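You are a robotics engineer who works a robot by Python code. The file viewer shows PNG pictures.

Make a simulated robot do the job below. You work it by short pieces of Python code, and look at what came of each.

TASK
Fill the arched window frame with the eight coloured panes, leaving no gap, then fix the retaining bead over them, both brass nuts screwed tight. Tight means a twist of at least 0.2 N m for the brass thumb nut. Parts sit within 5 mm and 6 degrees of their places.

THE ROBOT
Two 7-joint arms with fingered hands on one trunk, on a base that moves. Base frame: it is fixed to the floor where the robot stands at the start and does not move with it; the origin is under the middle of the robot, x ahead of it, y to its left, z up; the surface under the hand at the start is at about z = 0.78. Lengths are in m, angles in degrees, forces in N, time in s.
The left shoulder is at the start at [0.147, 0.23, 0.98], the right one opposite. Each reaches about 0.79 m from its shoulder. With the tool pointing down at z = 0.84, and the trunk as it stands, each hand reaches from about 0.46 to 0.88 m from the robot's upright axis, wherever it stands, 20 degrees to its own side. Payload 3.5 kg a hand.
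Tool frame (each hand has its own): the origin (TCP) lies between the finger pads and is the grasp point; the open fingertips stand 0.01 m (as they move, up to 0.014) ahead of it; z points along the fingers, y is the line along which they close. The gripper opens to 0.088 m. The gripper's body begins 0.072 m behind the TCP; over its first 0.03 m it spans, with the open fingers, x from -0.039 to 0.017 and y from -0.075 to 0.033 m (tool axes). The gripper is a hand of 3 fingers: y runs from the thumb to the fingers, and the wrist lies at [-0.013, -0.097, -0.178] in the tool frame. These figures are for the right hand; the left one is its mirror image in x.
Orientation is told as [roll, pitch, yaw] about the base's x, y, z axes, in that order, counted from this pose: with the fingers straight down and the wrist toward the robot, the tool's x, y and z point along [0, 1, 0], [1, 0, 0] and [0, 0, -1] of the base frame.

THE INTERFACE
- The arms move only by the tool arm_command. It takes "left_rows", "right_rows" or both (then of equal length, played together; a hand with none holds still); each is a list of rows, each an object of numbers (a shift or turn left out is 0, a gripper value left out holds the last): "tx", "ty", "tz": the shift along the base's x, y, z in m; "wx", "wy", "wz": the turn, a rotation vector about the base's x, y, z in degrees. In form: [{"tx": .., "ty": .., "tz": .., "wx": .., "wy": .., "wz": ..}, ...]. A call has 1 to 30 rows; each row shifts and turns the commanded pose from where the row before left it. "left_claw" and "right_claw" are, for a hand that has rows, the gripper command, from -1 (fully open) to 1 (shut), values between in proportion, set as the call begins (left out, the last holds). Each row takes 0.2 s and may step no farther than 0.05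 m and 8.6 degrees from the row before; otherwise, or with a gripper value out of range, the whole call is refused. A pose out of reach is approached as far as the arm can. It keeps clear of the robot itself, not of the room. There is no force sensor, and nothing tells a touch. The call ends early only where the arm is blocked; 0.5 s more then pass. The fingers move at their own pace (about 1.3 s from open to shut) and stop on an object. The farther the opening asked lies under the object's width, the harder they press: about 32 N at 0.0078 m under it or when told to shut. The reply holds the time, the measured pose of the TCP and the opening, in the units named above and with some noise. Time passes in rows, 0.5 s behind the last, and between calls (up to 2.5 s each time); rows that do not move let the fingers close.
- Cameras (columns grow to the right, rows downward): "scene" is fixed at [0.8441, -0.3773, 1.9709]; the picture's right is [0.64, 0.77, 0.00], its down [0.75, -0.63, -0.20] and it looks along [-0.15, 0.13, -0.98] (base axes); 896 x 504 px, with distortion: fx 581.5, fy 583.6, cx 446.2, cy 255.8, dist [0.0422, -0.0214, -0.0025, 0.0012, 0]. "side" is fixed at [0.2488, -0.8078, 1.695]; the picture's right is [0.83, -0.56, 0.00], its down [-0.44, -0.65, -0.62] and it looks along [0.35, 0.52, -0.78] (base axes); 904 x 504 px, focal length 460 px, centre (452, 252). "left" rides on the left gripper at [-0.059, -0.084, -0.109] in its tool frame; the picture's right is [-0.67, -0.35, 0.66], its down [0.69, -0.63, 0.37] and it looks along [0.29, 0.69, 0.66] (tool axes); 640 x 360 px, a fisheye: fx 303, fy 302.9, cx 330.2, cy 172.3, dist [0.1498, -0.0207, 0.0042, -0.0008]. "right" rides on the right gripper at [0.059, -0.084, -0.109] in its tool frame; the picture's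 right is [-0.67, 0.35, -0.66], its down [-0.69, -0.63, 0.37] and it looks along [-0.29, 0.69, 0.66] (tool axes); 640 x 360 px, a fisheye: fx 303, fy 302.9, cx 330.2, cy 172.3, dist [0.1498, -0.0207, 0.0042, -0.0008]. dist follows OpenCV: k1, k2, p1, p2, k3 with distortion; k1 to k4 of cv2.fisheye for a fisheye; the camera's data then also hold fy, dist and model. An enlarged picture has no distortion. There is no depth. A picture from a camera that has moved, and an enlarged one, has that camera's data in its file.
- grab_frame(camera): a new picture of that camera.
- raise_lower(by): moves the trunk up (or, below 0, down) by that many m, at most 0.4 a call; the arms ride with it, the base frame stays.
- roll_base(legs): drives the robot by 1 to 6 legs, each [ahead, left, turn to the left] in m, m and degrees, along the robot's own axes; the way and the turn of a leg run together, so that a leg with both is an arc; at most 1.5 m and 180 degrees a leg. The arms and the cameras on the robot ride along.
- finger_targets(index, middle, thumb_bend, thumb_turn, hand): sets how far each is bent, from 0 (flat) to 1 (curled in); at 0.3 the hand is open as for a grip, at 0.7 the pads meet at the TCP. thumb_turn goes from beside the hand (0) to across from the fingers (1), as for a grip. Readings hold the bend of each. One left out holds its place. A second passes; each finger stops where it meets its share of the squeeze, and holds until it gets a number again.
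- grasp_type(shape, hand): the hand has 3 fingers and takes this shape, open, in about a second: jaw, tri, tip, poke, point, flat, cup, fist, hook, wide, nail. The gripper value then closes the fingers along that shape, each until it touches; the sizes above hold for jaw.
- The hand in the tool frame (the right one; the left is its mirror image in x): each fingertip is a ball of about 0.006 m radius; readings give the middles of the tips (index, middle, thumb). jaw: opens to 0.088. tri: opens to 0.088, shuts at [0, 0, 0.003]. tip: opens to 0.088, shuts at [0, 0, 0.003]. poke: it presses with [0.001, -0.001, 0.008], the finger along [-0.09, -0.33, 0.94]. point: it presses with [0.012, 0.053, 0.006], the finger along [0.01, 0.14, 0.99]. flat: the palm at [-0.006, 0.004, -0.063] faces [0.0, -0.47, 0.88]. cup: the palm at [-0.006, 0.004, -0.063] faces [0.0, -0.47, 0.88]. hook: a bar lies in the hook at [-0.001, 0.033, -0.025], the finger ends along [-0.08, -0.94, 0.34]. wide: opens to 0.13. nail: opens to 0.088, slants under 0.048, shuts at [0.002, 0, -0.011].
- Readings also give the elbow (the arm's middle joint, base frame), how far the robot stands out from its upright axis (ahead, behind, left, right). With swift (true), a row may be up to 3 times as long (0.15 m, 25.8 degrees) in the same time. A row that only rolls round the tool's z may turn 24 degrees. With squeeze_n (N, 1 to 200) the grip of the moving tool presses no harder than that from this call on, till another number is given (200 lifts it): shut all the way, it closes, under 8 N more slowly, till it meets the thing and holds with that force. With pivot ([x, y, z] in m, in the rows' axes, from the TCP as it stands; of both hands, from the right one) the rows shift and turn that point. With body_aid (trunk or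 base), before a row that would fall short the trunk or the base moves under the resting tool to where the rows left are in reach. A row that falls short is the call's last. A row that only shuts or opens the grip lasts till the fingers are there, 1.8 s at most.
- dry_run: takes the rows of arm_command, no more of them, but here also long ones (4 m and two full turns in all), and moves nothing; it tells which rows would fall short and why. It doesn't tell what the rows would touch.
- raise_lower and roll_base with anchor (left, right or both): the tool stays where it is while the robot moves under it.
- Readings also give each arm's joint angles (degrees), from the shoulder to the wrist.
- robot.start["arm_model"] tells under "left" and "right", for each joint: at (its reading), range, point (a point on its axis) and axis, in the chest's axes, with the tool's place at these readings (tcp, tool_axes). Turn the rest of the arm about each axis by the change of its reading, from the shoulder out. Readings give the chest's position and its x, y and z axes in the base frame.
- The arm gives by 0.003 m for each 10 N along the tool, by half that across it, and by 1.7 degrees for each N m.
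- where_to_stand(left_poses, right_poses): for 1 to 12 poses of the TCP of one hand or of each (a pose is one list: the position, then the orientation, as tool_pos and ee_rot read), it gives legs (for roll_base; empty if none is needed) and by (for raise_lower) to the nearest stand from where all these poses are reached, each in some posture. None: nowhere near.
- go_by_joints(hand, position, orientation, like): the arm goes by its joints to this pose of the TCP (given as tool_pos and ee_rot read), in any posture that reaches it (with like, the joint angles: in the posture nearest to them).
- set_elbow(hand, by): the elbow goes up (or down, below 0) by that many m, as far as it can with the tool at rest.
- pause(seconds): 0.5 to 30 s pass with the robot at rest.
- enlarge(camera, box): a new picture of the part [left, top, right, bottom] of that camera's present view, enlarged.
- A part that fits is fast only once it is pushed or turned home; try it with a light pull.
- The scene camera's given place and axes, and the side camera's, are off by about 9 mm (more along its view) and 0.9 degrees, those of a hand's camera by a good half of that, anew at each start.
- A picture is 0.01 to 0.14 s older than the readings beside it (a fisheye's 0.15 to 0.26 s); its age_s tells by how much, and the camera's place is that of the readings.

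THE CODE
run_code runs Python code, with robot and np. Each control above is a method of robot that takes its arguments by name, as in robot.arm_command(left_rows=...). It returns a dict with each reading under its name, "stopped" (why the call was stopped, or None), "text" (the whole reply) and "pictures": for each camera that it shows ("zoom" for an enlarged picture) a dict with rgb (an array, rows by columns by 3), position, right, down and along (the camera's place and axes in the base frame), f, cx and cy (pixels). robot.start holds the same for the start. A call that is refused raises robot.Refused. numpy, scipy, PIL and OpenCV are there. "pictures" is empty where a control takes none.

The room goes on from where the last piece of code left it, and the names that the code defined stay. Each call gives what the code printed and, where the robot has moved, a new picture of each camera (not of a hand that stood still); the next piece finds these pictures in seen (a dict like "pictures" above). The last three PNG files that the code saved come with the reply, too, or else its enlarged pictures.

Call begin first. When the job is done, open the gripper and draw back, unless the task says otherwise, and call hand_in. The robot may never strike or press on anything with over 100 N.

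Request:
begin()

```text
The code runs in /workdir/runs/start0.
time: 0.0
left_tool_pos: [0.4643, 0.0289, 1.0123]
left_ee_rot: [0.1, -0.1, 0.2]
left_gripper_width: 0.0876
left_shape: jaw
left_bend: [0.3, 0.3, 0.3, 0.97]
left_fingertips: [[-0.0047, 0.0487, 0.0023], [0.0087, 0.0505, 0.0035], [-0.0003, -0.0498, 0.0014]]
left_joint angles: [144.8, 56.3, -76.1, 115.2, 130.2, -113.6, 128.2]
left_elbow: [0.3754, 0.3282, 1.1562]
right_tool_pos: [0.3852, -0.31, 1.1097]
right_ee_rot: [0.1, -0.1, 0.0]
right_gripper_width: 0.0874
right_shape: jaw
right_bend: [0.3, 0.3, 0.3, 0.97]
right_fingertips: [[0.0047, 0.0495, 0.0018], [-0.0085, 0.0499, 0.0034], [-0.0002, -0.0494, 0.0013]]
right_joint angles: [65.4, 145.4, -5.3, 112.6, 161.4, -89.6, 54.0]
right_elbow: [0.0668, -0.4327, 1.1676]
trunk travel left (down, up): [-0.065, 0.39]
robot x, y, heading: [-0.0029, -0.0027, 0.0]
stands out: [0.528, 0.256, 0.383, 0.512]
chest position: [0.0731, -0.001, 0.9708]
chest axes: [[0.9277, 0.0003, -0.3734], [0.0, 1.0, 0.0009], [0.3734, -0.0008, 0.9277]]
at 0 s; pictures: scene, right, left, side
```

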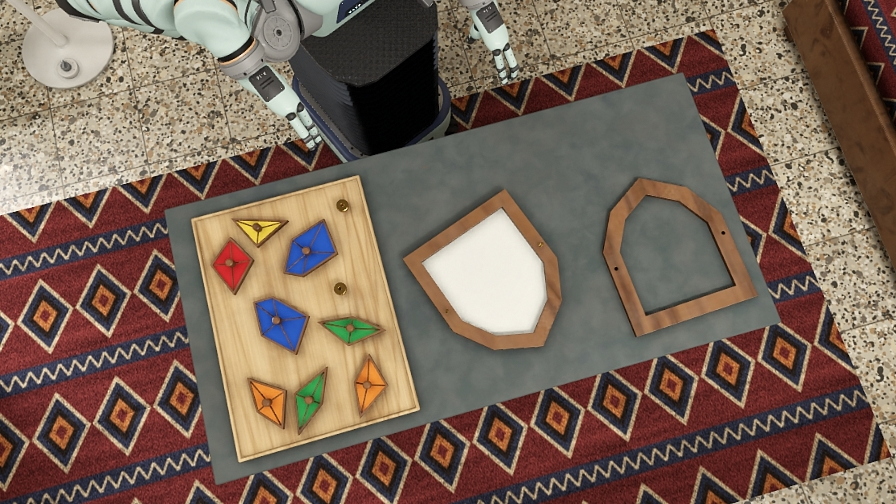

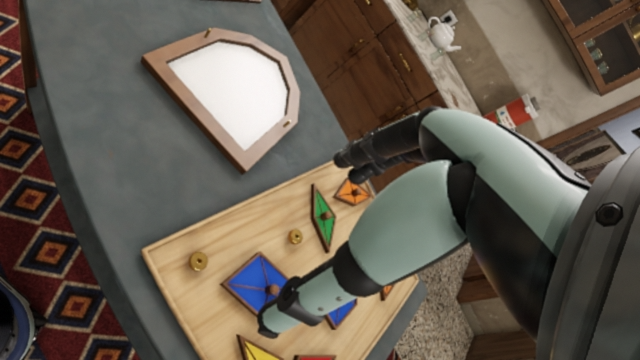

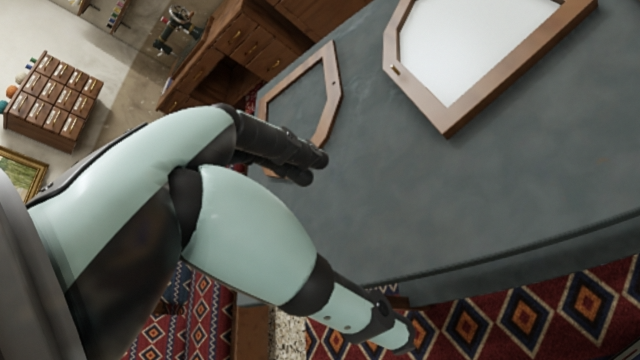

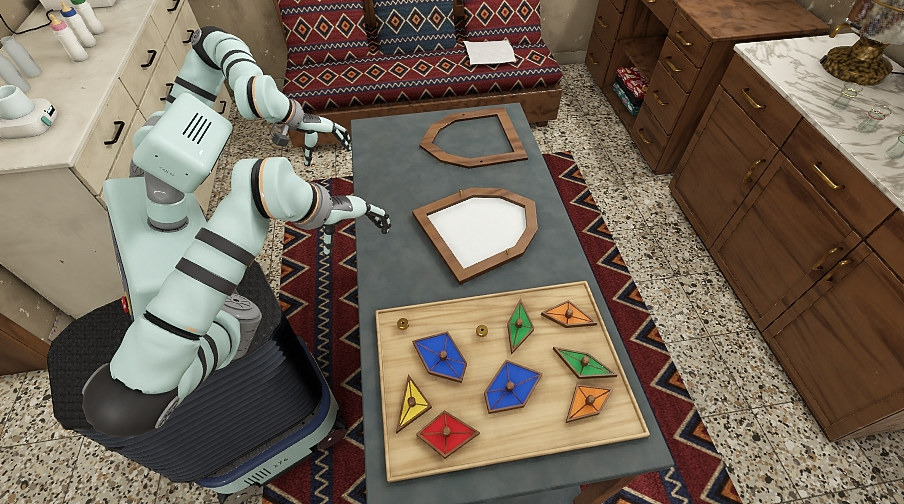

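```python
import numpy as np, cv2, json
from PIL import Image
print(robot.start.keys())
for k,v in robot.start['pictures'].items():
    print(k,{a:(b if a!='rgb' else b.shape) for a,b in v.items()})
print(robot.start['arm_model'])
z1=robot.enlarge(camera='scene',box=[180,160,440,470])
z2=robot.enlarge(camera='scene',box=[390,170,590,370])
z3=robot.enlarge(camera='scene',box=[580,160,780,360])
for z in (z1,z2,z3):
    print({a:(b if a!='rgb' else b.shape) for a,b in z['pictures']['zoom'].items()})
print(z1['text'])
```

```text
dict_keys(['stopped', 'text', 'time', 'left_tool_pos', 'left_ee_rot', 'left_gripper_width', 'left_shape', 'left_bend', 'left_fingertips', 'left_joint angles', 'left_elbow', 'right_tool_pos', 'right_ee_rot', 'right_gripper_width', 'right_shape', 'right_bend', 'right_fingertips', 'right_joint angles', 'right_elbow', 'trunk travel left (down, up)', 'robot x, y, heading', 'stands out', 'chest position', 'chest axes', 'pictures', 'arm_model'])
scene {'position': array([ 0.8441, -0.3773,  1.9709]), 'right': array([0.6427, 0.7661, 0.    ]), 'down': array([ 0.7503, -0.6295, -0.202 ]), 'along': array([-0.1547,  0.1298, -0.9794]), 'f': 581.5, 'cx': 446.2, 'cy': 255.8, 'fy': 583.6, 'dist': array([ 0.0422, -0.0214, -0.0025,  0.0012,  0.    ]), 'model': 'radial', 'age_s': 0.035, 'rgb': (504, 896, 3)}
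right {'position': array([ 0.3019, -0.2527,  1.2192]), 'right': array([ 0.3489, -0.6715,  0.6538]), 'down': array([-0.6286, -0.685 , -0.3683]), 'along': array([ 0.6951, -0.2824, -0.6611]), 'f': 303.0, 'cx': 330.2, 'cy': 172.3, 'fy': 302.9, 'dist': array([ 0.1498, -0.0207,  0.0042, -0.0008]), 'model': 'fisheye', 'age_s': 0.177, 'rgb': (360, 640, 3)}
left {'position': array([ 0.3818, -0.0288,  1.1199]), 'right': array([-0.3473, -0.6686, -0.6575]), 'down': array([-0.6304,  0.6856, -0.3642]), 'along': array([ 0.6944,  0.2879, -0.6596]), 'f': 303.0, 'cx': 330.2, 'cy': 172.3, 'fy': 302.9, 'dist': array([ 0.1498, -0.0207,  0.0042, -0.0008]), 'model': 'fisheye', 'age_s': 0.184, 'rgb': (360, 640, 3)}
side {'position': array([ 0.2488, -0.8078,  1.695 ]), 'right': array([ 0.8293, -0.5588,  0.    ]), 'down': array([-0.4371, -0.6487, -0.623 ]), 'along': array([ 0.3481,  0.5167, -0.7822]), 'f': 459.8, 'cx': 452.0, 'cy': 252.0, 'age_s': 0.047, 'rgb': (504, 904, 3)}
{'left': {'at': [144.75, 56.28, -76.12, 115.16, 130.21, -113.63, 128.2], 'range': [[-66.0, 170.0], [-23.0, 147.0], [-147.0, 147.0], [2.0, 144.0], [-164.0, 164.0], [-164.0, 164.0], [-172.0, 172.0]], 'point': [[0.0542, 0.1738, 0.002], [0.0662, 0.2305, 0.0363], [0.1077, 0.2681, 0.1072], [0.2093, 0.3295, 0.2838], [0.2189, 0.2378, 0.3105], [0.2096, 0.0437, 0.3135], [0.2563, 0.0438, 0.2845]], 'axis': [[-0.0046, -0.9556, -0.2947], [-0.8086, -0.1698, 0.5633], [-0.4595, -0.4156, -0.7849], [0.8731, -0.0494, -0.485], [0.048, 0.9987, -0.0154], [-0.7849, 0.5337, -0.3147], [-0.8497, -0.0015, 0.5273]], 'slides': [False, False, False, False, False, False, False], 'tcp': [0.3642, 0.0313, 0.1826], 'tool_axes': [[-0.0021, 1.0, -0.0005], [0.9325, 0.0021, 0.3613], [0.3613, 0.0003, -0.9325]]}, 'right': {'at': [65.4, 145.4, -5.3, 112.62, 161.41, -89.57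, 54.04], 'range': [[-66.0, 170.0], [-23.0, 147.0], [-147.0, 147.0], [2.0, 144.0], [-164.0, 164.0], [-164.0, 164.0], [-172.0, 172.0]], 'point': [[0.0541, -0.1722, 0.0022], [0.0723, -0.2361, 0.0131], [0.0221, -0.297, 0.0571], [-0.0807, -0.4332, 0.1842], [-0.0289, -0.4079, 0.2608], [0.1011, -0.3208, 0.3762], [0.1478, -0.3207, 0.3472]], 'axis': [[0.004, -0.9551, 0.2962], [-0.429, -0.2692, -0.8622], [-0.5556, -0.674, 0.4869], [-0.6696, 0.7098, 0.2186], [0.6687, 0.4481, 0.5934], [0.7948, -0.5085, 0.3312], [0.8497, 0.0011, -0.5273]], 'slides': [False, False, False, False, False, False, False], 'tcp': [0.2556, -0.3079, 0.2454], 'tool_axes': [[-0.0005, 1.0, 0.0012], [0.9325, 0.0, 0.3613], [0.3613, 0.0013, -0.9325]]}}
{'position': array([ 0.8441, -0.3773,  1.9709]), 'right': array([0.6427, 0.7661, 0.    ]), 'down': array([ 0.7503, -0.6295, -0.202 ]), 'along': array([-0.1547,  0.1298, -0.9794]), 'f': 954.2, 'cx': 670.1, 'cy': 156.2, 'age_s': 0.035, 'rgb': (506, 896, 3)}
{'position': array([ 0.8441, -0.3773,  1.9709]), 'right': array([0.6427, 0.7661, 0.    ]), 'down': array([ 0.7503, -0.6295, -0.202 ]), 'along': array([-0.1547,  0.1298, -0.9794]), 'f': 1476.7, 'cx': 337.3, 'cy': 216.6, 'age_s': 0.035, 'rgb': (506, 896, 3)}
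{'position': array([ 0.8441, -0.3773,  1.9709]), 'right': array([0.6427, 0.7661, 0.    ]), 'down': array([ 0.7503, -0.6295, -0.202 ]), 'along': array([-0.1547,  0.1298, -0.9794]), 'f': 1480.9, 'cx': -141.1, 'cy': 241.7, 'age_s': 0.035, 'rgb': (506, 896, 3)}
1.64 times; it has an f, cx and cy of its own
at 0 s; pictures: 002_zoom.png, 003_zoom.png, 004_zoom.png
```

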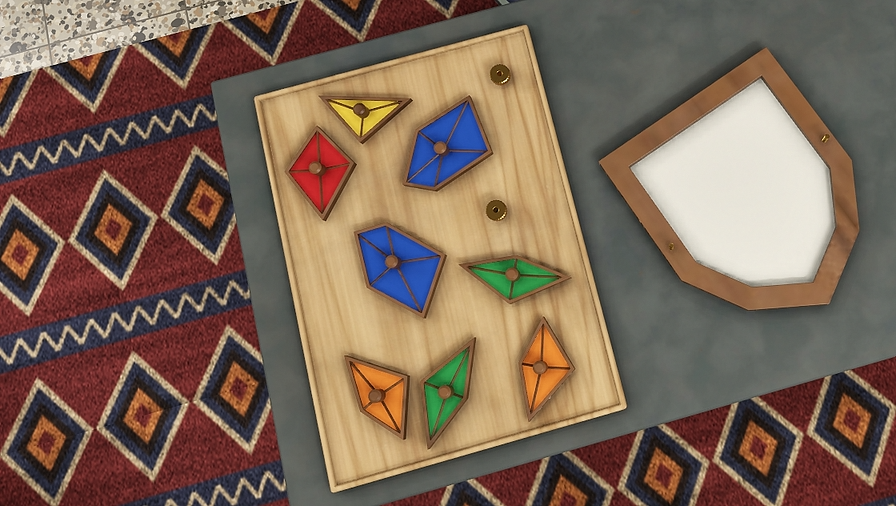

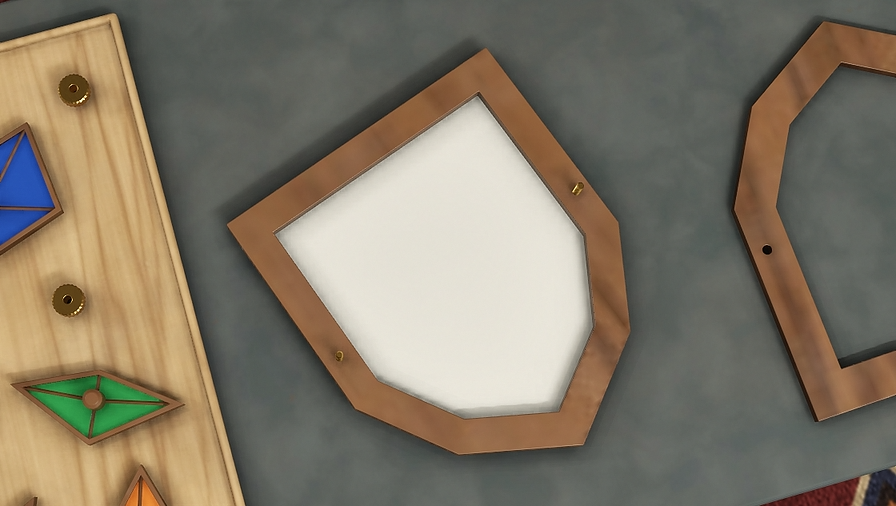

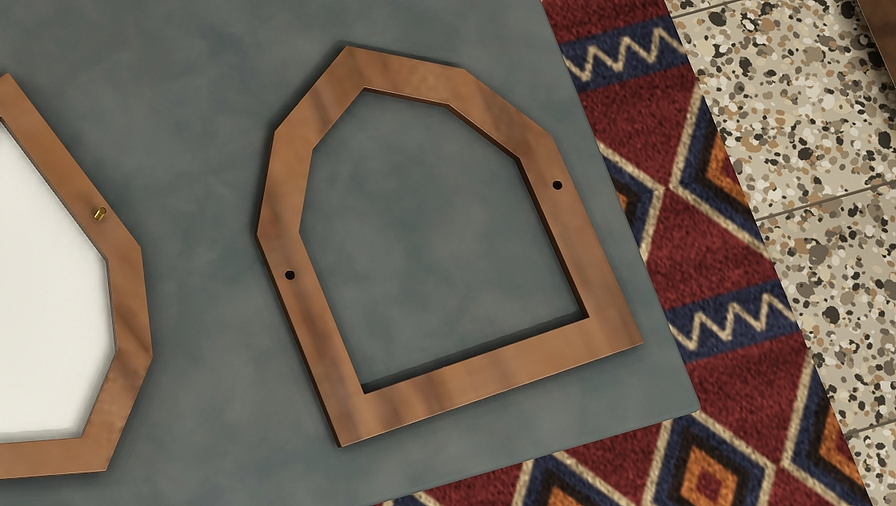

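```python
import os,pickle
Z={}
def zoom(cam,cx,cy,s=6):
    w=896/s if cam=='scene' else 904/s; h=504/s
    if cam in('left','right'): w=640/s; h=360/s
    r=robot.enlarge(camera=cam,box=[int(cx-w/2),int(cy-h/2),int(cx-w/2)+int(round(w)),int(cy-h/2)+int(round(h))])
    return r['pictures']['zoom']
def save(name,a): Image.fromarray(np.ascontiguousarray(a).astype(np.uint8)).save(name)
cs={'A':(275,245),'B':(290,322),'C':(300,400),'D':(350,330),'E':(350,390),'F':(250,262),'G':(330,215)}
for k,c in cs.items():
    Z[k]=zoom('scene',*c)
    print(k,Z[k]['f'],Z[k]['cx'],Z[k]['cy'],Z[k]['rgb'].shape)
save('a.png',Z['A']['rgb']);save('b.png',Z['B']['rgb']);save('c.png',Z['C']['rgb'])
```

```text
A 3514.9 1481.6 317.1 (506, 896, 3)
B 3514.9 1391.8 -145.9 (506, 896, 3)
C 3517.0 1332.1 -614.5 (506, 896, 3)
D 3505.7 1029.7 -193.1 (506, 896, 3)
E 3505.7 1029.7 -552.3 (506, 896, 3)
F 3514.9 1631.3 214.9 (506, 896, 3)
G 3509.4 1150.2 497.1 (506, 896, 3)
at 0 s; pictures: a.png, b.png, c.png
```

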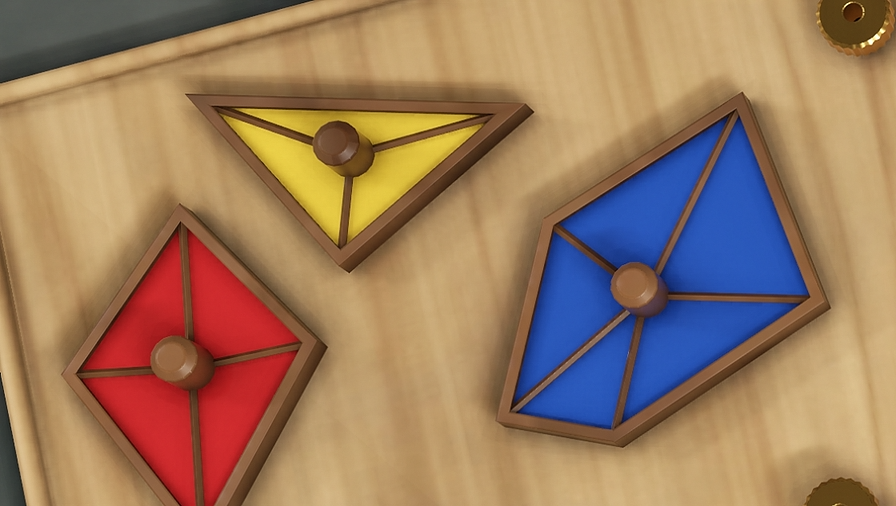

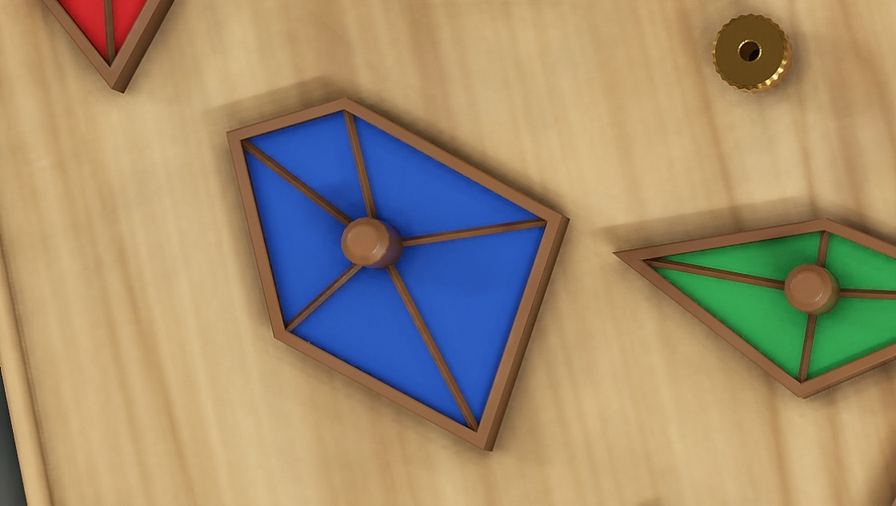

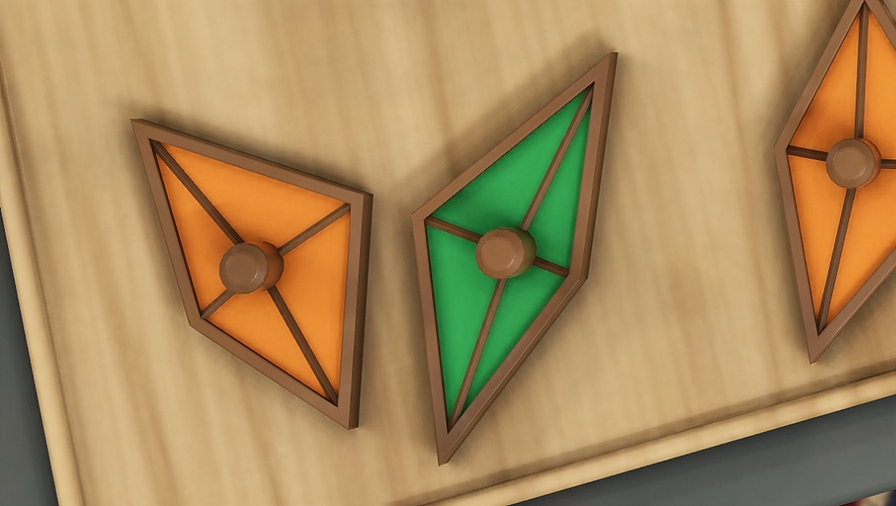

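```python
Z['H']=zoom('scene',365,385); Z['I']=zoom('scene',240,262);
save('a.png',Z['D']['rgb']);save('b.png',Z['H']['rgb']);save('c.png',Z['I']['rgb'])
```

```text
at 0 s; pictures: a.png, b.png, c.png
```

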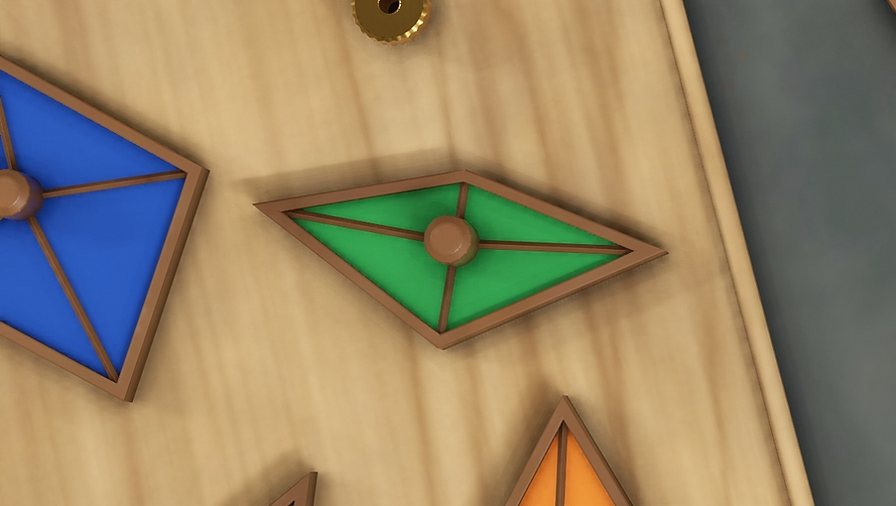

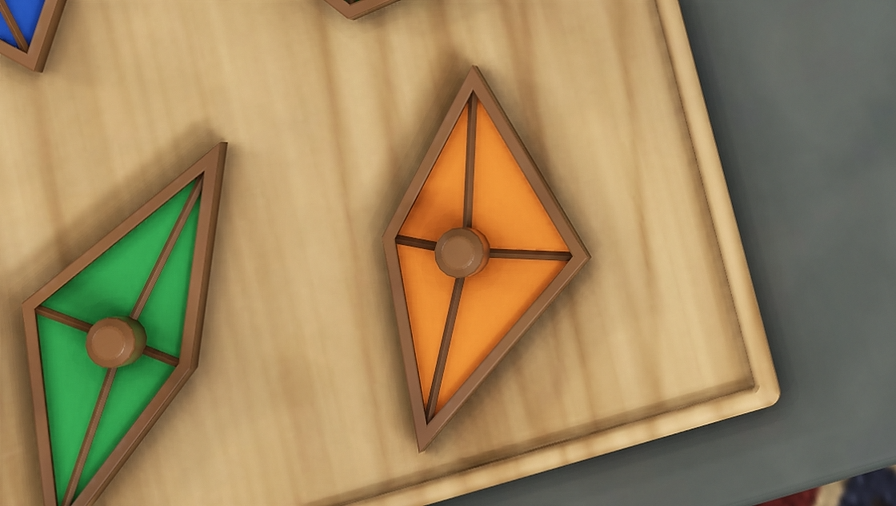

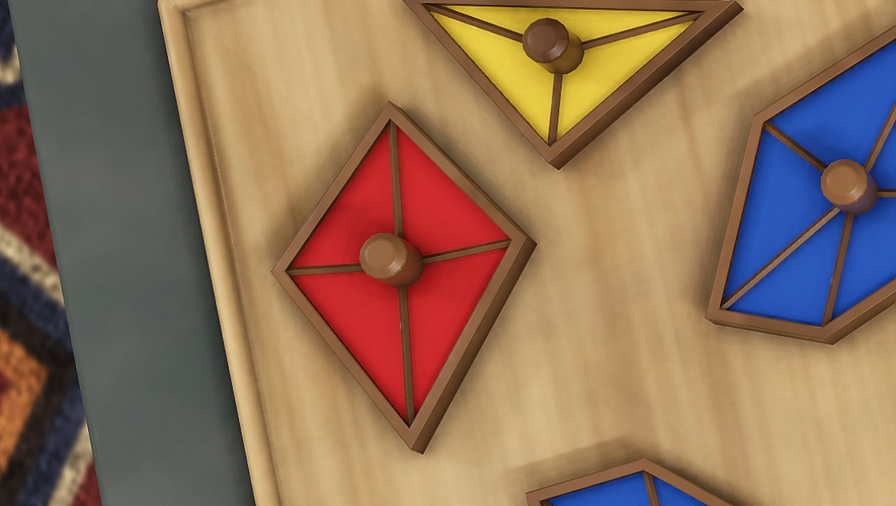

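```python
Z['s1']=zoom('side',450,345); Z['s2']=zoom('side',475,228,5); Z['s3']=zoom('side',475,138);
save('a.png',Z['s1']['rgb']);save('b.png',Z['s2']['rgb']);save('c.png',Z['s3']['rgb'])
```

```text
at 0 s; pictures: a.png, b.png, c.png
```

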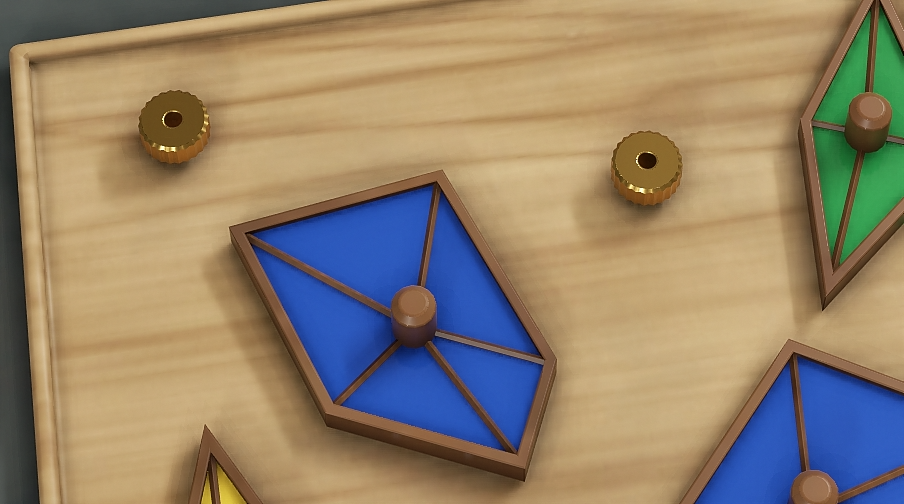

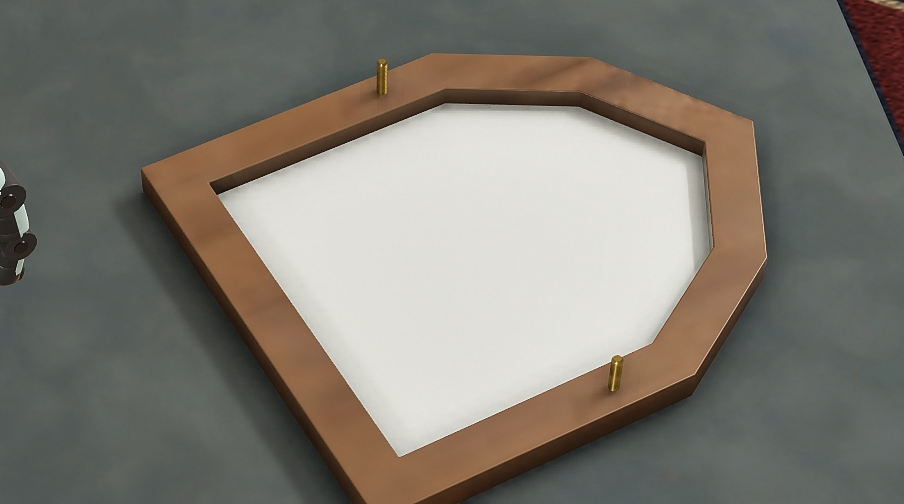

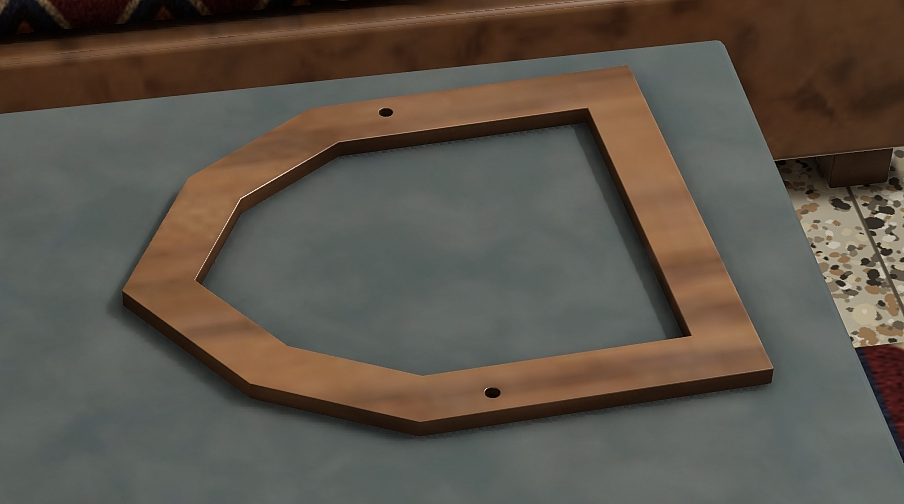

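```python
Z['z1']=z1['pictures']['zoom'];Z['z2']=z2['pictures']['zoom'];Z['z3']=z3['pictures']['zoom']
def camR(p): return np.array([p['right'],p['down'],p['along']])
def raycam(p,uv):
    uv=np.atleast_2d(np.array(uv,float))
    K=np.array([[p['f'],0,p['cx']],[0,p.get('fy',p['f']),p['cy']],[0,0,1.]])
    if p.get('model')=='fisheye':
        n=cv2.fisheye.undistortPoints(uv.reshape(-1,1,2),K,np.array(p['dist'])).reshape(-1,2)
    elif p.get('model')=='radial':
        n=cv2.undistortPoints(uv.reshape(-1,1,2),K,np.array(p['dist'])).reshape(-1,2)
    else: n=(uv-K[:2,2])/[K[0,0],K[1,1]]
    d=np.c_[n,np.ones(len(n))]
    return d/np.linalg.norm(d,axis=1,keepdims=True)
def ray(p,uv): return raycam(p,uv)@camR(p)
def onz(p,uv,z):
    d=ray(p,uv); o=np.array(p['position'])
    return o+d*((z-o[2])/d[:,2])[:,None]
def proj(p,X):
    X=np.atleast_2d(np.array(X,float)); c=(X-p['position'])@camR(p).T
    K=np.array([[p['f'],0,p['cx']],[0,p.get('fy',p['f']),p['cy']],[0,0,1.]])
    if p.get('model')=='fisheye':
        r=np.hypot(c[:,0],c[:,1]); th=np.arctan2(r,c[:,2]); k=p['dist']
        td=th*(1+k[0]*th**2+k[1]*th**4+k[2]*th**6+k[3]*th**8)
        n=c[:,:2]*(td/np.maximum(r,1e-12))[:,None]
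        return n*[K[0,0],K[1,1]]+K[:2,2]
    if p.get('model')=='radial':
        return cv2.projectPoints(c,np.zeros(3),np.zeros(3),K,np.array(p['dist']))[0].reshape(-1,2)
    return c[:,:2]/c[:,2:]*[K[0,0],K[1,1]]+K[:2,2]
def tri(obs):
    A=np.zeros((3,3));b=np.zeros(3)
    for p,uv in obs:
        d=ray(p,uv)[0];M=np.eye(3)-np.outer(d,d);A+=M;b+=M@p['position']
    X=np.linalg.solve(A,b)
    return X,[float(np.linalg.norm(np.cross(X-p['position'],ray(p,uv)[0]))) for p,uv in obs]
np.set_printoptions(precision=4,suppress=True,linewidth=160)
PV={'Y':('A',[(187,94),(527,103),(342,263)],(336,143)),
'B1':('A',[(742,93),(823,303),(618,438),(497,419),(543,219)],(633,286)),
'R':('I',[(390,101),(528,238),(412,445),(272,270)],(382,256)),
'B2':('B',[(227,132),(344,98),(562,215),(484,448),(274,336)],(364,241)),
'O1':('C',[(131,119),(364,194),(349,428),(190,324)],(243,268)),
'G1':('C',[(611,52),(582,277),(439,464),(412,216)],(500,253)),
'G2':('D',[(254,204),(464,170),(664,252),(440,347)],(447,239)),
'O2':('H',[(473,66),(587,257),(420,451),(383,238)],(458,253))}
def desc(P):
    e=np.roll(P,-1,0)-P; L=np.linalg.norm(e,axis=1)
    a=np.degrees(np.arccos(np.sum(-np.roll(e,1,0)*e,1)/L/np.roll(L,1)))
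    ar=0.5*np.sum(P[:,0]*np.roll(P[:,1],-1)-P[:,1]*np.roll(P[:,0],-1))
    return np.round(L*1000,1),np.round(a,1),round(ar*1e6)
tot=0
for k,(z,v,kn) in PV.items():
    P=onz(Z[z],v,0.80)[:,:2]; print(k,desc(P),onz(Z[z],kn,0.82)); tot+=desc(P)[2]
Fi=onz(Z['z2'],[(478,92),(584,236),(593,325),(559,411),(466,418),(378,379),(274,233)],0.80)[:,:2]
print(Fi,desc(Fi),tot)
Bi=onz(Z['z3'],[(365,87),(450,104),(520,158),(589,318),(365,393),(300,231),(313,148)],0.79)[:,:2]
print(Bi,desc(Bi))
print(tri([(Z['A'],(633,286)),(Z['s1'],(413,302))]))
print(tri([(Z['A'],(742,93)),(Z['s1'],(230,227))]))
print(tri([(Z['B'],(749,51)),(Z['s1'],(646,160))]))
print(tri([(Z['z2'],(478,92)),(Z['s2'],(209,183))]))
print(tri([(Z['z2'],(559,411)),(Z['s2'],(705,141))]))
print(tri([(Z['z3'],(557,185)),(Z['s3'],(385,112))]))
print(tri([(Z['z3'],(290,275)),(Z['s3'],(492,392))]))
```

```text
Y (array([117.4,  82.4,  82.7]), array([44.6, 44.8, 90.6]), -3409) [[ 0.3676 -0.4826  0.82  ]]
B1 (array([80.1, 82. , 41.7, 70.4, 79.8]), array([ 78.6, 102.1, 136.4,  89.3, 133.6]), -7851) [[ 0.4715 -0.4357  0.82  ]]
R (array([69.5, 78.6, 79.1, 68.8]), array([ 77.7, 107.7,  66.7, 107.9]), -5186) [[ 0.3925 -0.5683  0.82  ]]
B2 (array([40.1, 84.6, 79.7, 80.2, 70.7]), array([ 90.1, 135.8, 101.6,  78.9, 133.6]), -7884) [[ 0.5453 -0.5652  0.82  ]]
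O1 (array([80.9, 73.1, 62.1, 68.8]), array([ 52.9, 106.6,  59.3, 141.2]), -4168) [[ 0.6592 -0.6738  0.82  ]]
G1 (array([71.7, 72.3, 78.2, 81.3]), array([ 44.9, 148.4,  46. , 120.6]), -4096) [[ 0.708  -0.6085  0.82  ]]
G2 (array([70.5, 72.7, 79.8, 79.2]), array([ 45.8, 148.7,  45.1, 120.4]), -4053) [[ 0.6504 -0.4634  0.82  ]]
O2 (array([72.7, 80.7, 68.6, 62.1]), array([ 59. , 107. ,  52.6, 141.4]), -4134) [[ 0.7576 -0.5062  0.82  ]]
[[ 0.6534 -0.0659]
 [ 0.7994 -0.0798]
 [ 0.8578 -0.1226]
 [ 0.8913 -0.1888]
 [ 0.8483 -0.2486]
 [ 0.7804 -0.2818]
 [ 0.6367 -0.27  ]] (array([146.7,  72.4,  74.2,  73.6,  75.6, 144.3, 204.7]), array([ 89.3, 149.2, 153.1, 117.4, 151.8, 149.2,  90. ]), -42499) -40781
[[0.8275 0.1863]
 [0.8835 0.2301]
 [0.9537 0.2417]
 [1.0837 0.1895]
 [1.0113 0.0092]
 [0.8819 0.0605]
 [0.8379 0.1169]] (array([ 71.1,  71.1, 140.1, 194.3, 139.2,  71.6,  70.2]), array([119.6, 151.3, 148.8,  90. ,  90.3, 149.6, 150.5]), -39063)
(array([ 0.4722, -0.438 ,  0.8165]), [0.0027608340087369237, 0.002760751463297506])
(array([ 0.4374, -0.3693,  0.8004]), [0.0033901545209346685, 0.003390156192840212])
(array([ 0.5756, -0.4336,  0.8063]), [0.0034027618958546637, 0.0034026137195848315])
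(array([ 0.6572, -0.0708,  0.8066]), [0.004000360969239139, 0.004000365586174426])
(array([ 0.8939, -0.194 ,  0.8073]), [0.004901745097856068, 0.004901630505607472])
(array([0.9903, 0.2353, 0.8071]), [0.00494903704301037, 0.004949032958345869])
(array([0.9055, 0.021 , 0.8026]), [0.0047076739272419186, 0.004707643733997364])
at 0 s; pictures: none, as the robot has not moved
```

```python
S0=robot.start['pictures']
T=onz(S0['scene'],[(165,211),(684,73),(780,322),(215,484)],0.785); print(T)
e=T[1]-T[0]; print(np.degrees(np.arctan2(e[1],e[0])))
print('tray',onz(S0['scene'],[(192,218),(359,176),(419,409),(238,462)],0.795))
for yaw in (-120,-90,-60,-30,0,30,60,90,120,150,180):
    r=robot.where_to_stand(right_poses=[[0.75,-0.18,0.83,0,0,yaw]])
    print(yaw,r['text'])
print(robot.dry_run(right_rows=[dict(tx=0.36,ty=0.13,tz=-0.25)])['text'])
```

```text
[[ 0.2046 -0.6115  0.785 ]
 [ 0.6799  0.4421  0.785 ]
 [ 1.1921  0.2058  0.785 ]
 [ 0.7132 -0.8451  0.785 ]]
65.7156472163227
tray [[ 0.2578 -0.5755  0.795 ]
 [ 0.4077 -0.2526  0.795 ]
 [ 0.8578 -0.4584  0.795 ]
 [ 0.7101 -0.7851  0.795 ]]
-120 legs: [[0.15, 0.075, 0.0], [0.0, 0.0, 15.0]]
by: 0.0
-90 legs: [[0.15, 0.0, 0.0]]
by: 0.0
-60 legs: [[0.15, 0.0, 0.0]]
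by: 0.0
-30 legs: [[0.075, 0.0, 0.0]]
by: 0.0
0 legs: [[0.075, 0.0, 0.0]]
by: 0.0
30 legs: [[0.075, 0.0, 0.0]]
by: 0.0
60 legs: [[0.15, 0.0, 0.0]]
by: 0.0
90 legs: [[0.15, 0.0, 0.0]]
by: 0.0
120 legs: [[0.15, 0.075, 0.0], [0.0, 0.0, 15.0]]
by: 0.0
150 legs: [[0.15, 0.075, 0.0], [0.0, 0.0, 30.0]]
by: 0.0
180 legs: [[0.15, 0.075, 0.0], [0.0, 0.0, 30.0]]
by: 0.0
right hand would fall short: row 1 (row 1: joint 2 at its end (1 is at the shoulder); short by 0.11 m and 0.0 degrees; another posture of the arm reaches the last pose; with body_aid the robot looks for a place from which the rows are in reach)
right fingertips at the last pose, as now bent (base frame): [[0.796, -0.174, 0.856], [0.797, -0.188, 0.855], [0.697, -0.179, 0.857]]
at 0 s; pictures: scene, side
```

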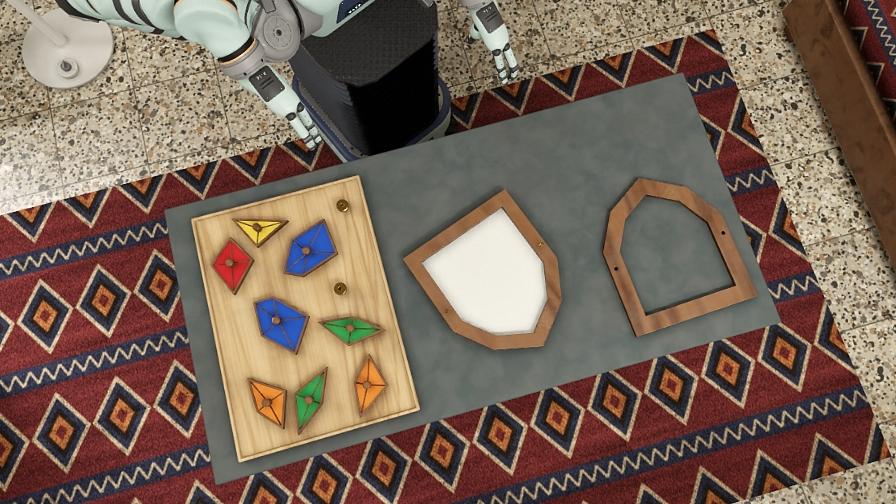

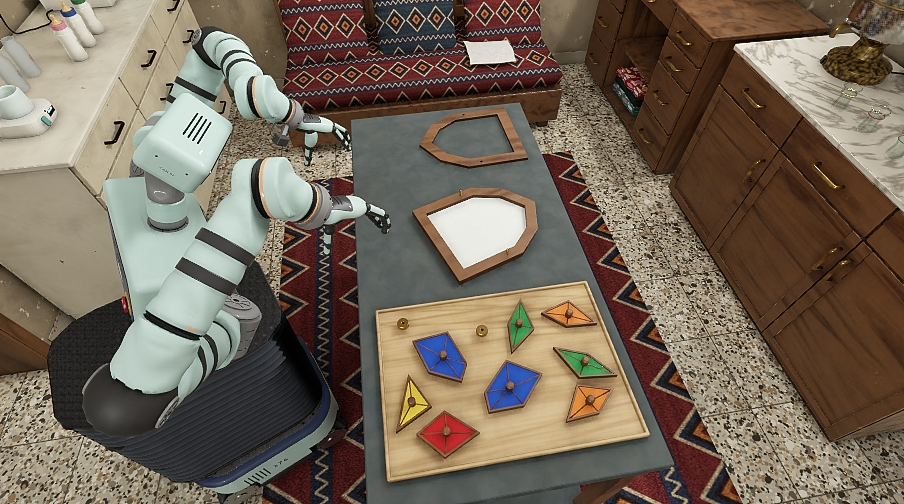

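```python
for k,c in {'f1':(480,228),'f2':(455,300),'f3':(510,315),'b1':(660,215),'b2':(690,300),'b3':(670,255),'n':(345,205),'n2':(345,290)}.items(): Z['sc_'+k]=zoom('scene',*c)
for k,c in {'p1':(440,420),'p2':(520,385),'p3':(565,325),'p4':(575,392),'f1':(478,222),'f2':(478,252)}.items(): Z['sd_'+k]=zoom('side',*c)
a=zoom('scene',370,90,2.5); b=zoom('side',230,380,1.8)
Z['rb1']=a;Z['rb2']=b
save('a.png',a['rgb']);save('b.png',b['rgb'])
pickle.dump(Z,open('Z.pkl','wb'))
```

```text
Traceback (most recent call last):
  File "code7", line 3, in <module>
    a=zoom('scene',370,90,2.5); b=zoom('side',230,380,1.8)
  File "code2", line 6, in zoom
    r=robot.enlarge(camera=cam,box=[int(cx-w/2),int(cy-h/2),int(cx-w/2)+int(round(w)),int(cy-h/2)+int(round(h))])
Refused: -10 is not a number from 0 to 504
at 0 s; pictures: 041_zoom.png, 042_zoom.png, 043_zoom.png
```

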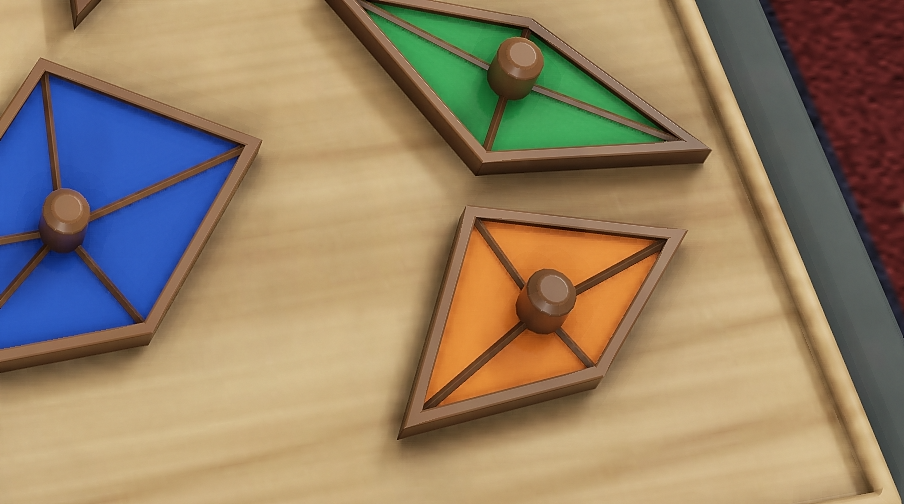

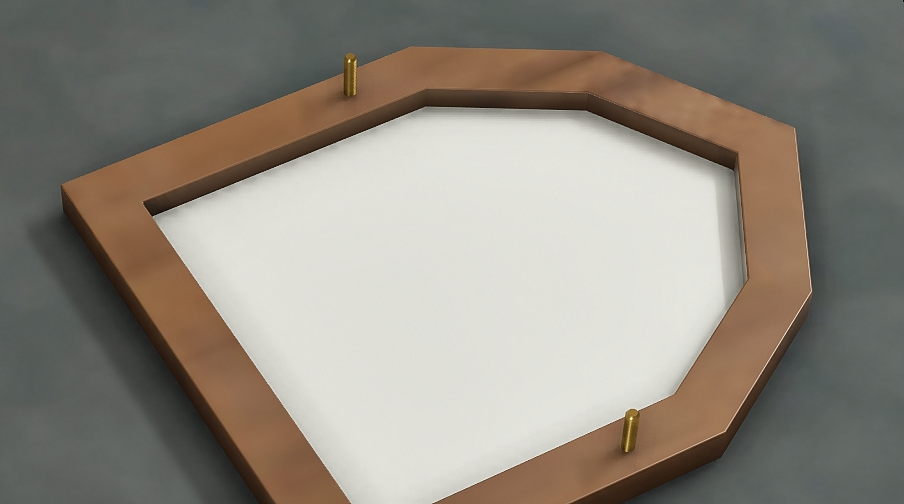

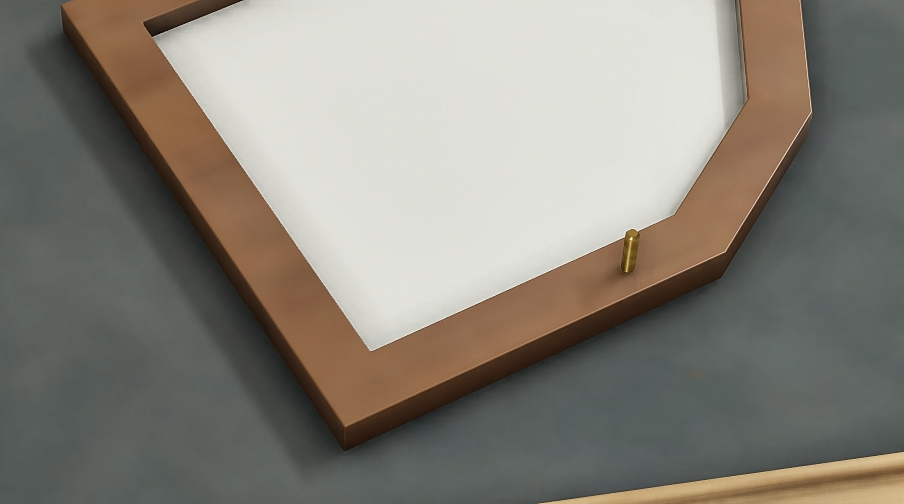

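```python
def zoom(cam,cx,cy,s=6):
    W,H={'scene':(896,504),'side':(904,504),'left':(640,360),'right':(640,360)}[cam]
    w=int(round(W/s));h=int(round(H/s))
    x=int(np.clip(cx-w/2,0,W-w));y=int(np.clip(cy-h/2,0,H-h))
    p=robot.enlarge(camera=cam,box=[x,y,x+w,y+h])['pictures']['zoom']; p['cam']=cam
    return p
a=zoom('scene',370,90,2.5); b=zoom('side',230,380,1.8)
Z['rb1']=a;Z['rb2']=b
save('a.png',a['rgb']);save('b.png',b['rgb'])
pickle.dump(Z,open('Z.pkl','wb'))
```

```text
at 0 s; pictures: a.png, b.png
```

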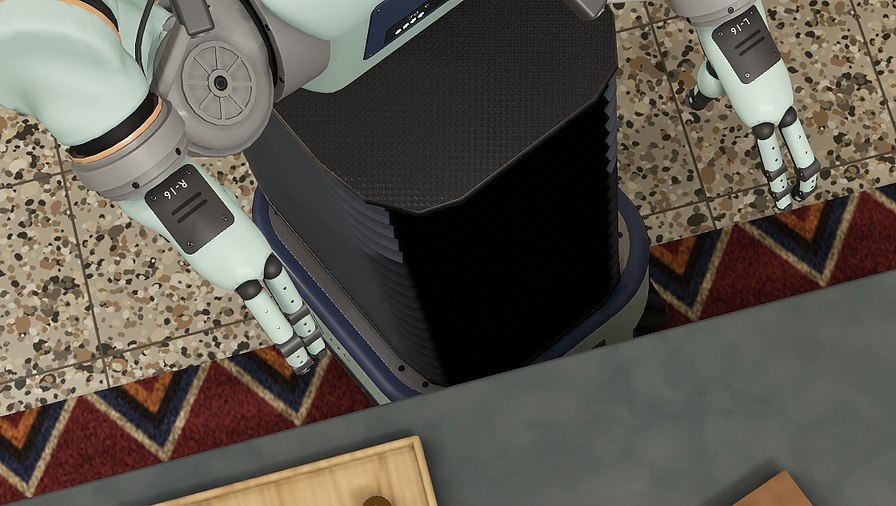

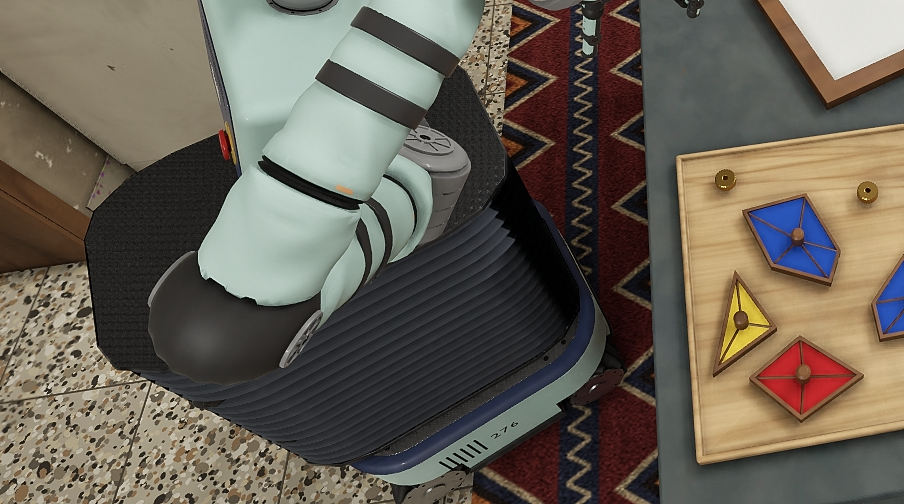

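```python
print(tri([(Z['rb1'],(418,213)),(Z['rb2'],(505,177))]))
print(tri([(Z['rb1'],(402,369)),(Z['rb2'],(546,357))]))
for z in (0.7,0.75,0.8): print(onz(Z['rb1'],[(418,213),(467,197),(595,100),(617,68),(364,200)],z))
from scipy.spatial.transform import Rotation as Rot
from scipy.optimize import least_squares
AM=robot.start['arm_model']
R0=np.array([[0,1,0],[1,0,0],[0,0,-1.]]).T
def rpy2R(r): return Rot.from_euler('xyz',r,degrees=True).as_matrix()@R0
def R2rpy(R): return Rot.from_matrix(R@R0.T).as_euler('xyz',degrees=True)
def rod(a,t):
    K=np.array([[0,-a[2],a[1]],[a[2],0,-a[0]],[-a[1],a[0],0]]); return np.eye(3)+np.sin(t)*K+(1-np.cos(t))*K@K
AMn={h:dict(at=np.array(m['at']),rng=np.array(m['range']),pt=np.array(m['point']),ax=np.array(m['axis'])/np.linalg.norm(m['axis'],axis=1,keepdims=True),tcp=np.array(m['tcp']),R=np.array(m['tool_axes']).T) for h,m in AM.items()}
def fk(h,q,full=False):
    m=AMn[h];R=np.eye(3);t=np.zeros(3);P=[];A=[]
    for i in range(7):
        P.append(R@m['pt'][i]+t);A.append(R@m['ax'][i])
        Ri=rod(m['ax'][i],np.radians(q[i]-m['at'][i]))
        t=R@(m['pt'][i]-Ri@m['pt'][i])+t;R=R@Ri
    p=R@m['tcp']+t
    return (p,R@m['R'],np.array(P),np.array(A)) if full else (p,R@m['R'])
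s=robot.start
Cp=np.array(s['chest position']);Ca=np.array(s['chest axes']).T
for h in('left','right'):
    p,R,P,A=fk(h,s[h+'_joint angles'],True); print(Cp+Ca@p,R2rpy(Ca@R)); print(P@Ca.T+Cp)
```

```text
(array([ 0.2154, -0.1145,  0.7283]), [0.00399658494550989, 0.003996897406086049])
(array([ 0.1311, -0.1601,  0.2659]), [0.0032676180760709277, 0.003267922028883811])
[[ 0.1976 -0.1056  0.7   ]
 [ 0.2144 -0.0599  0.7   ]
 [ 0.2142  0.0974  0.7   ]
 [ 0.2016  0.1354  0.7   ]
 [ 0.1543 -0.1364  0.7   ]]
[[ 0.223  -0.1163  0.75  ]
 [ 0.2392 -0.0724  0.75  ]
 [ 0.239   0.0788  0.75  ]
 [ 0.2269  0.1153  0.75  ]
 [ 0.1814 -0.1459  0.75  ]]
[[ 0.2484 -0.127   0.8   ]
 [ 0.264  -0.0849  0.8   ]
 [ 0.2638  0.0601  0.8   ]
 [ 0.2522  0.0951  0.8   ]
 [ 0.2086 -0.1554  0.8   ]]
[0.4789 0.0302 1.0046] [0.0372 0.6903 0.0821]
[[0.1241 0.1728 0.9526]
 [0.1481 0.2295 0.98  ]
 [0.213  0.2671 1.0303]
 [0.3731 0.3284 1.1564]
 [0.3919 0.2367 1.1776]
 [0.3842 0.0426 1.1836]
 [0.4167 0.0427 1.1393]]
[ 0.4018 -0.3092  1.1028] [0.0776 0.7423 0.0203]
[[ 0.1241 -0.1732  0.9525]
 [ 0.1451 -0.2371  0.9557]
 [ 0.1149 -0.298   1.0153]
 [ 0.067  -0.4344  1.1714]
 [ 0.1437 -0.4091  1.2232]
 [ 0.3074 -0.3221  1.2818]
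 [ 0.3399 -0.322   1.2375]]
at 0 s; pictures: none, as the robot has not moved
```

```python
def rot2(a):
    a=np.radians(a);return np.array([[np.cos(a),-np.sin(a)],[np.sin(a),np.cos(a)]])
def fit2(A,B):
    a=A-A.mean(0);b=B-B.mean(0)
    t=np.degrees(np.arctan2(np.sum(a[:,0]*b[:,1]-a[:,1]*b[:,0]),np.sum(a*b)))
    tr=B.mean(0)-rot2(t)@A.mean(0)
    return t,tr,np.linalg.norm(A@rot2(t).T+tr-B,axis=1)
N=dict(bl=(-102,0),br=(102,0),yl=(-60,0),yr=(60,0),ya=(0,60),ml=(-102,72),mr=(102,72),sl=(-102,145),sr=(102,145),al=(-65,208),ar=(65,208),ap=(0,246),cl=(-45,128),cr=(45,128),rt=(0,183))
LAY={'Y':['yl','ya','yr'],'B1':['cl','ya','yl','bl','ml'],'R':['rt','cr','ya','cl'],'B2':['br','yr','ya','cr','mr'],'O1':['cl','al','ap','rt'],'O2':['ap','ar','cr','rt'],'G1':['ml','sl','al','cl'],'G2':['ar','sr','mr','cr']}
LAY['Y']=['yr','yl','ya']
Ff=np.array([N[k] for k in ['bl','sl','al','ap','ar','sr','br']])/1000
ta,tt,e=fit2(Ff,Fi);print(ta,tt,e)
for k,(z,v,kn) in PV.items():
    P=onz(Z[z],v,0.80)[:,:2]; Q=np.array([N[n] for n in LAY[k]])/1000@rot2(ta).T+tt
    t,tr,e=fit2(P,Q); kb=onz(Z[z],kn,0.82)[0,:2]; print(k,round(t,1),e,kb,rot2(t)@kb+tr)
def ik(h,p,R,q0,it=60):
    m=AMn[h];q=np.array(q0,float);lo=m['rng'][:,0]+4;hi=m['rng'][:,1]-4
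    for _ in range(it):
        pp,RR,P,A=fk(h,q,True)
        e=np.r_[p-pp,0.3*Rot.from_matrix(R@RR.T).as_rotvec()]
        if np.linalg.norm(e)<3e-4: return q,0
        J=np.vstack([np.cross(A,pp-P).T,0.3*A.T]); act=np.ones(7,bool)
        for _2 in range(3):
            Ja=J*act; dq=np.degrees(Ja.T@np.linalg.solve(Ja@Ja.T+1e-4*np.eye(6),e))
            bad=((q<=lo+1e-6)&(dq<0))|((q>=hi-1e-6)&(dq>0))
            if not (bad&act).any():break
            act&=~bad
        mx=np.abs(dq).max()
        if mx>15:dq*=15/mx
        q=np.clip(q+dq,lo,hi)
    return q,np.linalg.norm(e)
def yawrange(h,rel,q0,Cp=np.array([0.06,0,0.975]),Ca=Ca):
    # rel: position in the robot's own axes
    p=Ca.T@(np.array(rel)-Cp); q,e=ik(h,p,Ca.T@rpy2R([0,0,0]),q0,200)
    if e>0: return None
    out=[]
    for sg in(-1,1):
        qq=q.copy();y=0
        while abs(y)<200:
            qq,e=ik(h,p,Ca.T@rpy2R([0,0,y+sg*10]),qq)
            if e>0:break
            y+=sg*10
        out.append(y)
    return out,np.round(q)
for x in(0.4,0.5,0.6,0.7):
    for y in(-0.45,-0.3,-0.15,0,0.15):
        print(x,y,yawrange('right',[x,y,0.83],s['right_joint angles']),yawrange('right',[x,y,0.83],s['left_joint angles']*np.array([1,1,-1,1,-1,1,-1])))
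```

```text
-94.87676705132462 [ 0.6455 -0.1681] [0.001  0.0013 0.0017 0.0007 0.0022 0.001  0.0003]
Y 36.6 [0.0014 0.0015 0.0013] [ 0.3676 -0.4826] [ 0.6672 -0.1689]
B1 -134.7 [0.0012 0.0015 0.0017 0.001  0.0008] [ 0.4715 -0.4357] [ 0.701  -0.1118]
R -152.5 [0.0014 0.0017 0.0019 0.0017] [ 0.3925 -0.5683] [ 0.768  -0.1795]
B2 17.9 [0.0011 0.0012 0.0009 0.001  0.0009] [ 0.5453 -0.5652] [ 0.6931 -0.2332]
O1 -23.8 [0.0015 0.0012 0.0013 0.0011] [ 0.6592 -0.6738] [ 0.8394 -0.1564]
G1 40.3 [0.0006 0.0008 0.0021 0.0022] [ 0.708  -0.6085] [ 0.7898 -0.1007]
G2 147.1 [0.0023 0.0005 0.0008 0.0011] [ 0.6504 -0.4634] [ 0.7761 -0.2579]
O2 -117.8 [0.0014 0.0015 0.0016 0.0013] [ 0.7576 -0.5062] [ 0.8338 -0.2119]
0.4 -0.45 ([-30, 80], array([100., 142., -90., 133., 105., -45.,  30.])) ([-30, 140], array([146.,  26., 116., 133., -47., -96., -99.]))
0.4 -0.3 None None
0.4 -0.15 None None
0.4 0 None None
0.4 0.15 None None
0.5 -0.45 ([-90, 60], array([ 76., 123., -65., 117., 105., -44.,  37.])) ([-180, 160], array([140.,  18., 120., 117., -44., -91., -82.]))
0.5 -0.3 ([-70, 80], array([  7., 125.,  12., 129.,  89., -51.,  81.])) ([-40, 170], array([145., -14., 124., 134., -35., -91., -68.]))
0.5 -0.15 ([0, 100], array([-38., 143.,  69., 127.,  90., -74., 112.])) None
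0.5 0 None None
0.5 0.15 None None
0.6 -0.45 ([-110, 90], array([ 57.,  97., -30.,  95., 103., -66.,  39.])) ([-150, 100], array([133.,  17., 120.,  96., -45., -85., -65.]))
0.6 -0.3 ([-50, 60], array([-18., 143.,  27., 104., 102., -35.,  65.])) ([-150, 190], array([138., -11., 121., 112., -40., -83., -55.]))
0.6 -0.15 None None
0.6 0 None None
0.6 0.15 None None
0.7 -0.45 ([-20, 0], array([-59., 143.,  63.,  52., 137., -49.,  10.])) ([-100, 40], array([125.,  22., 118.,  67., -49., -79., -47.]))
0.7 -0.3 None ([-110, 80], array([130.,  -3., 116.,  84., -47., -76., -40.]))
0.7 -0.15 None ([-90, 90], array([141., -18., 129.,  85., -61., -62., -28.]))
0.7 0 None None
0.7 0.15 None None
at 0 s; pictures: none, as the robot has not moved
```

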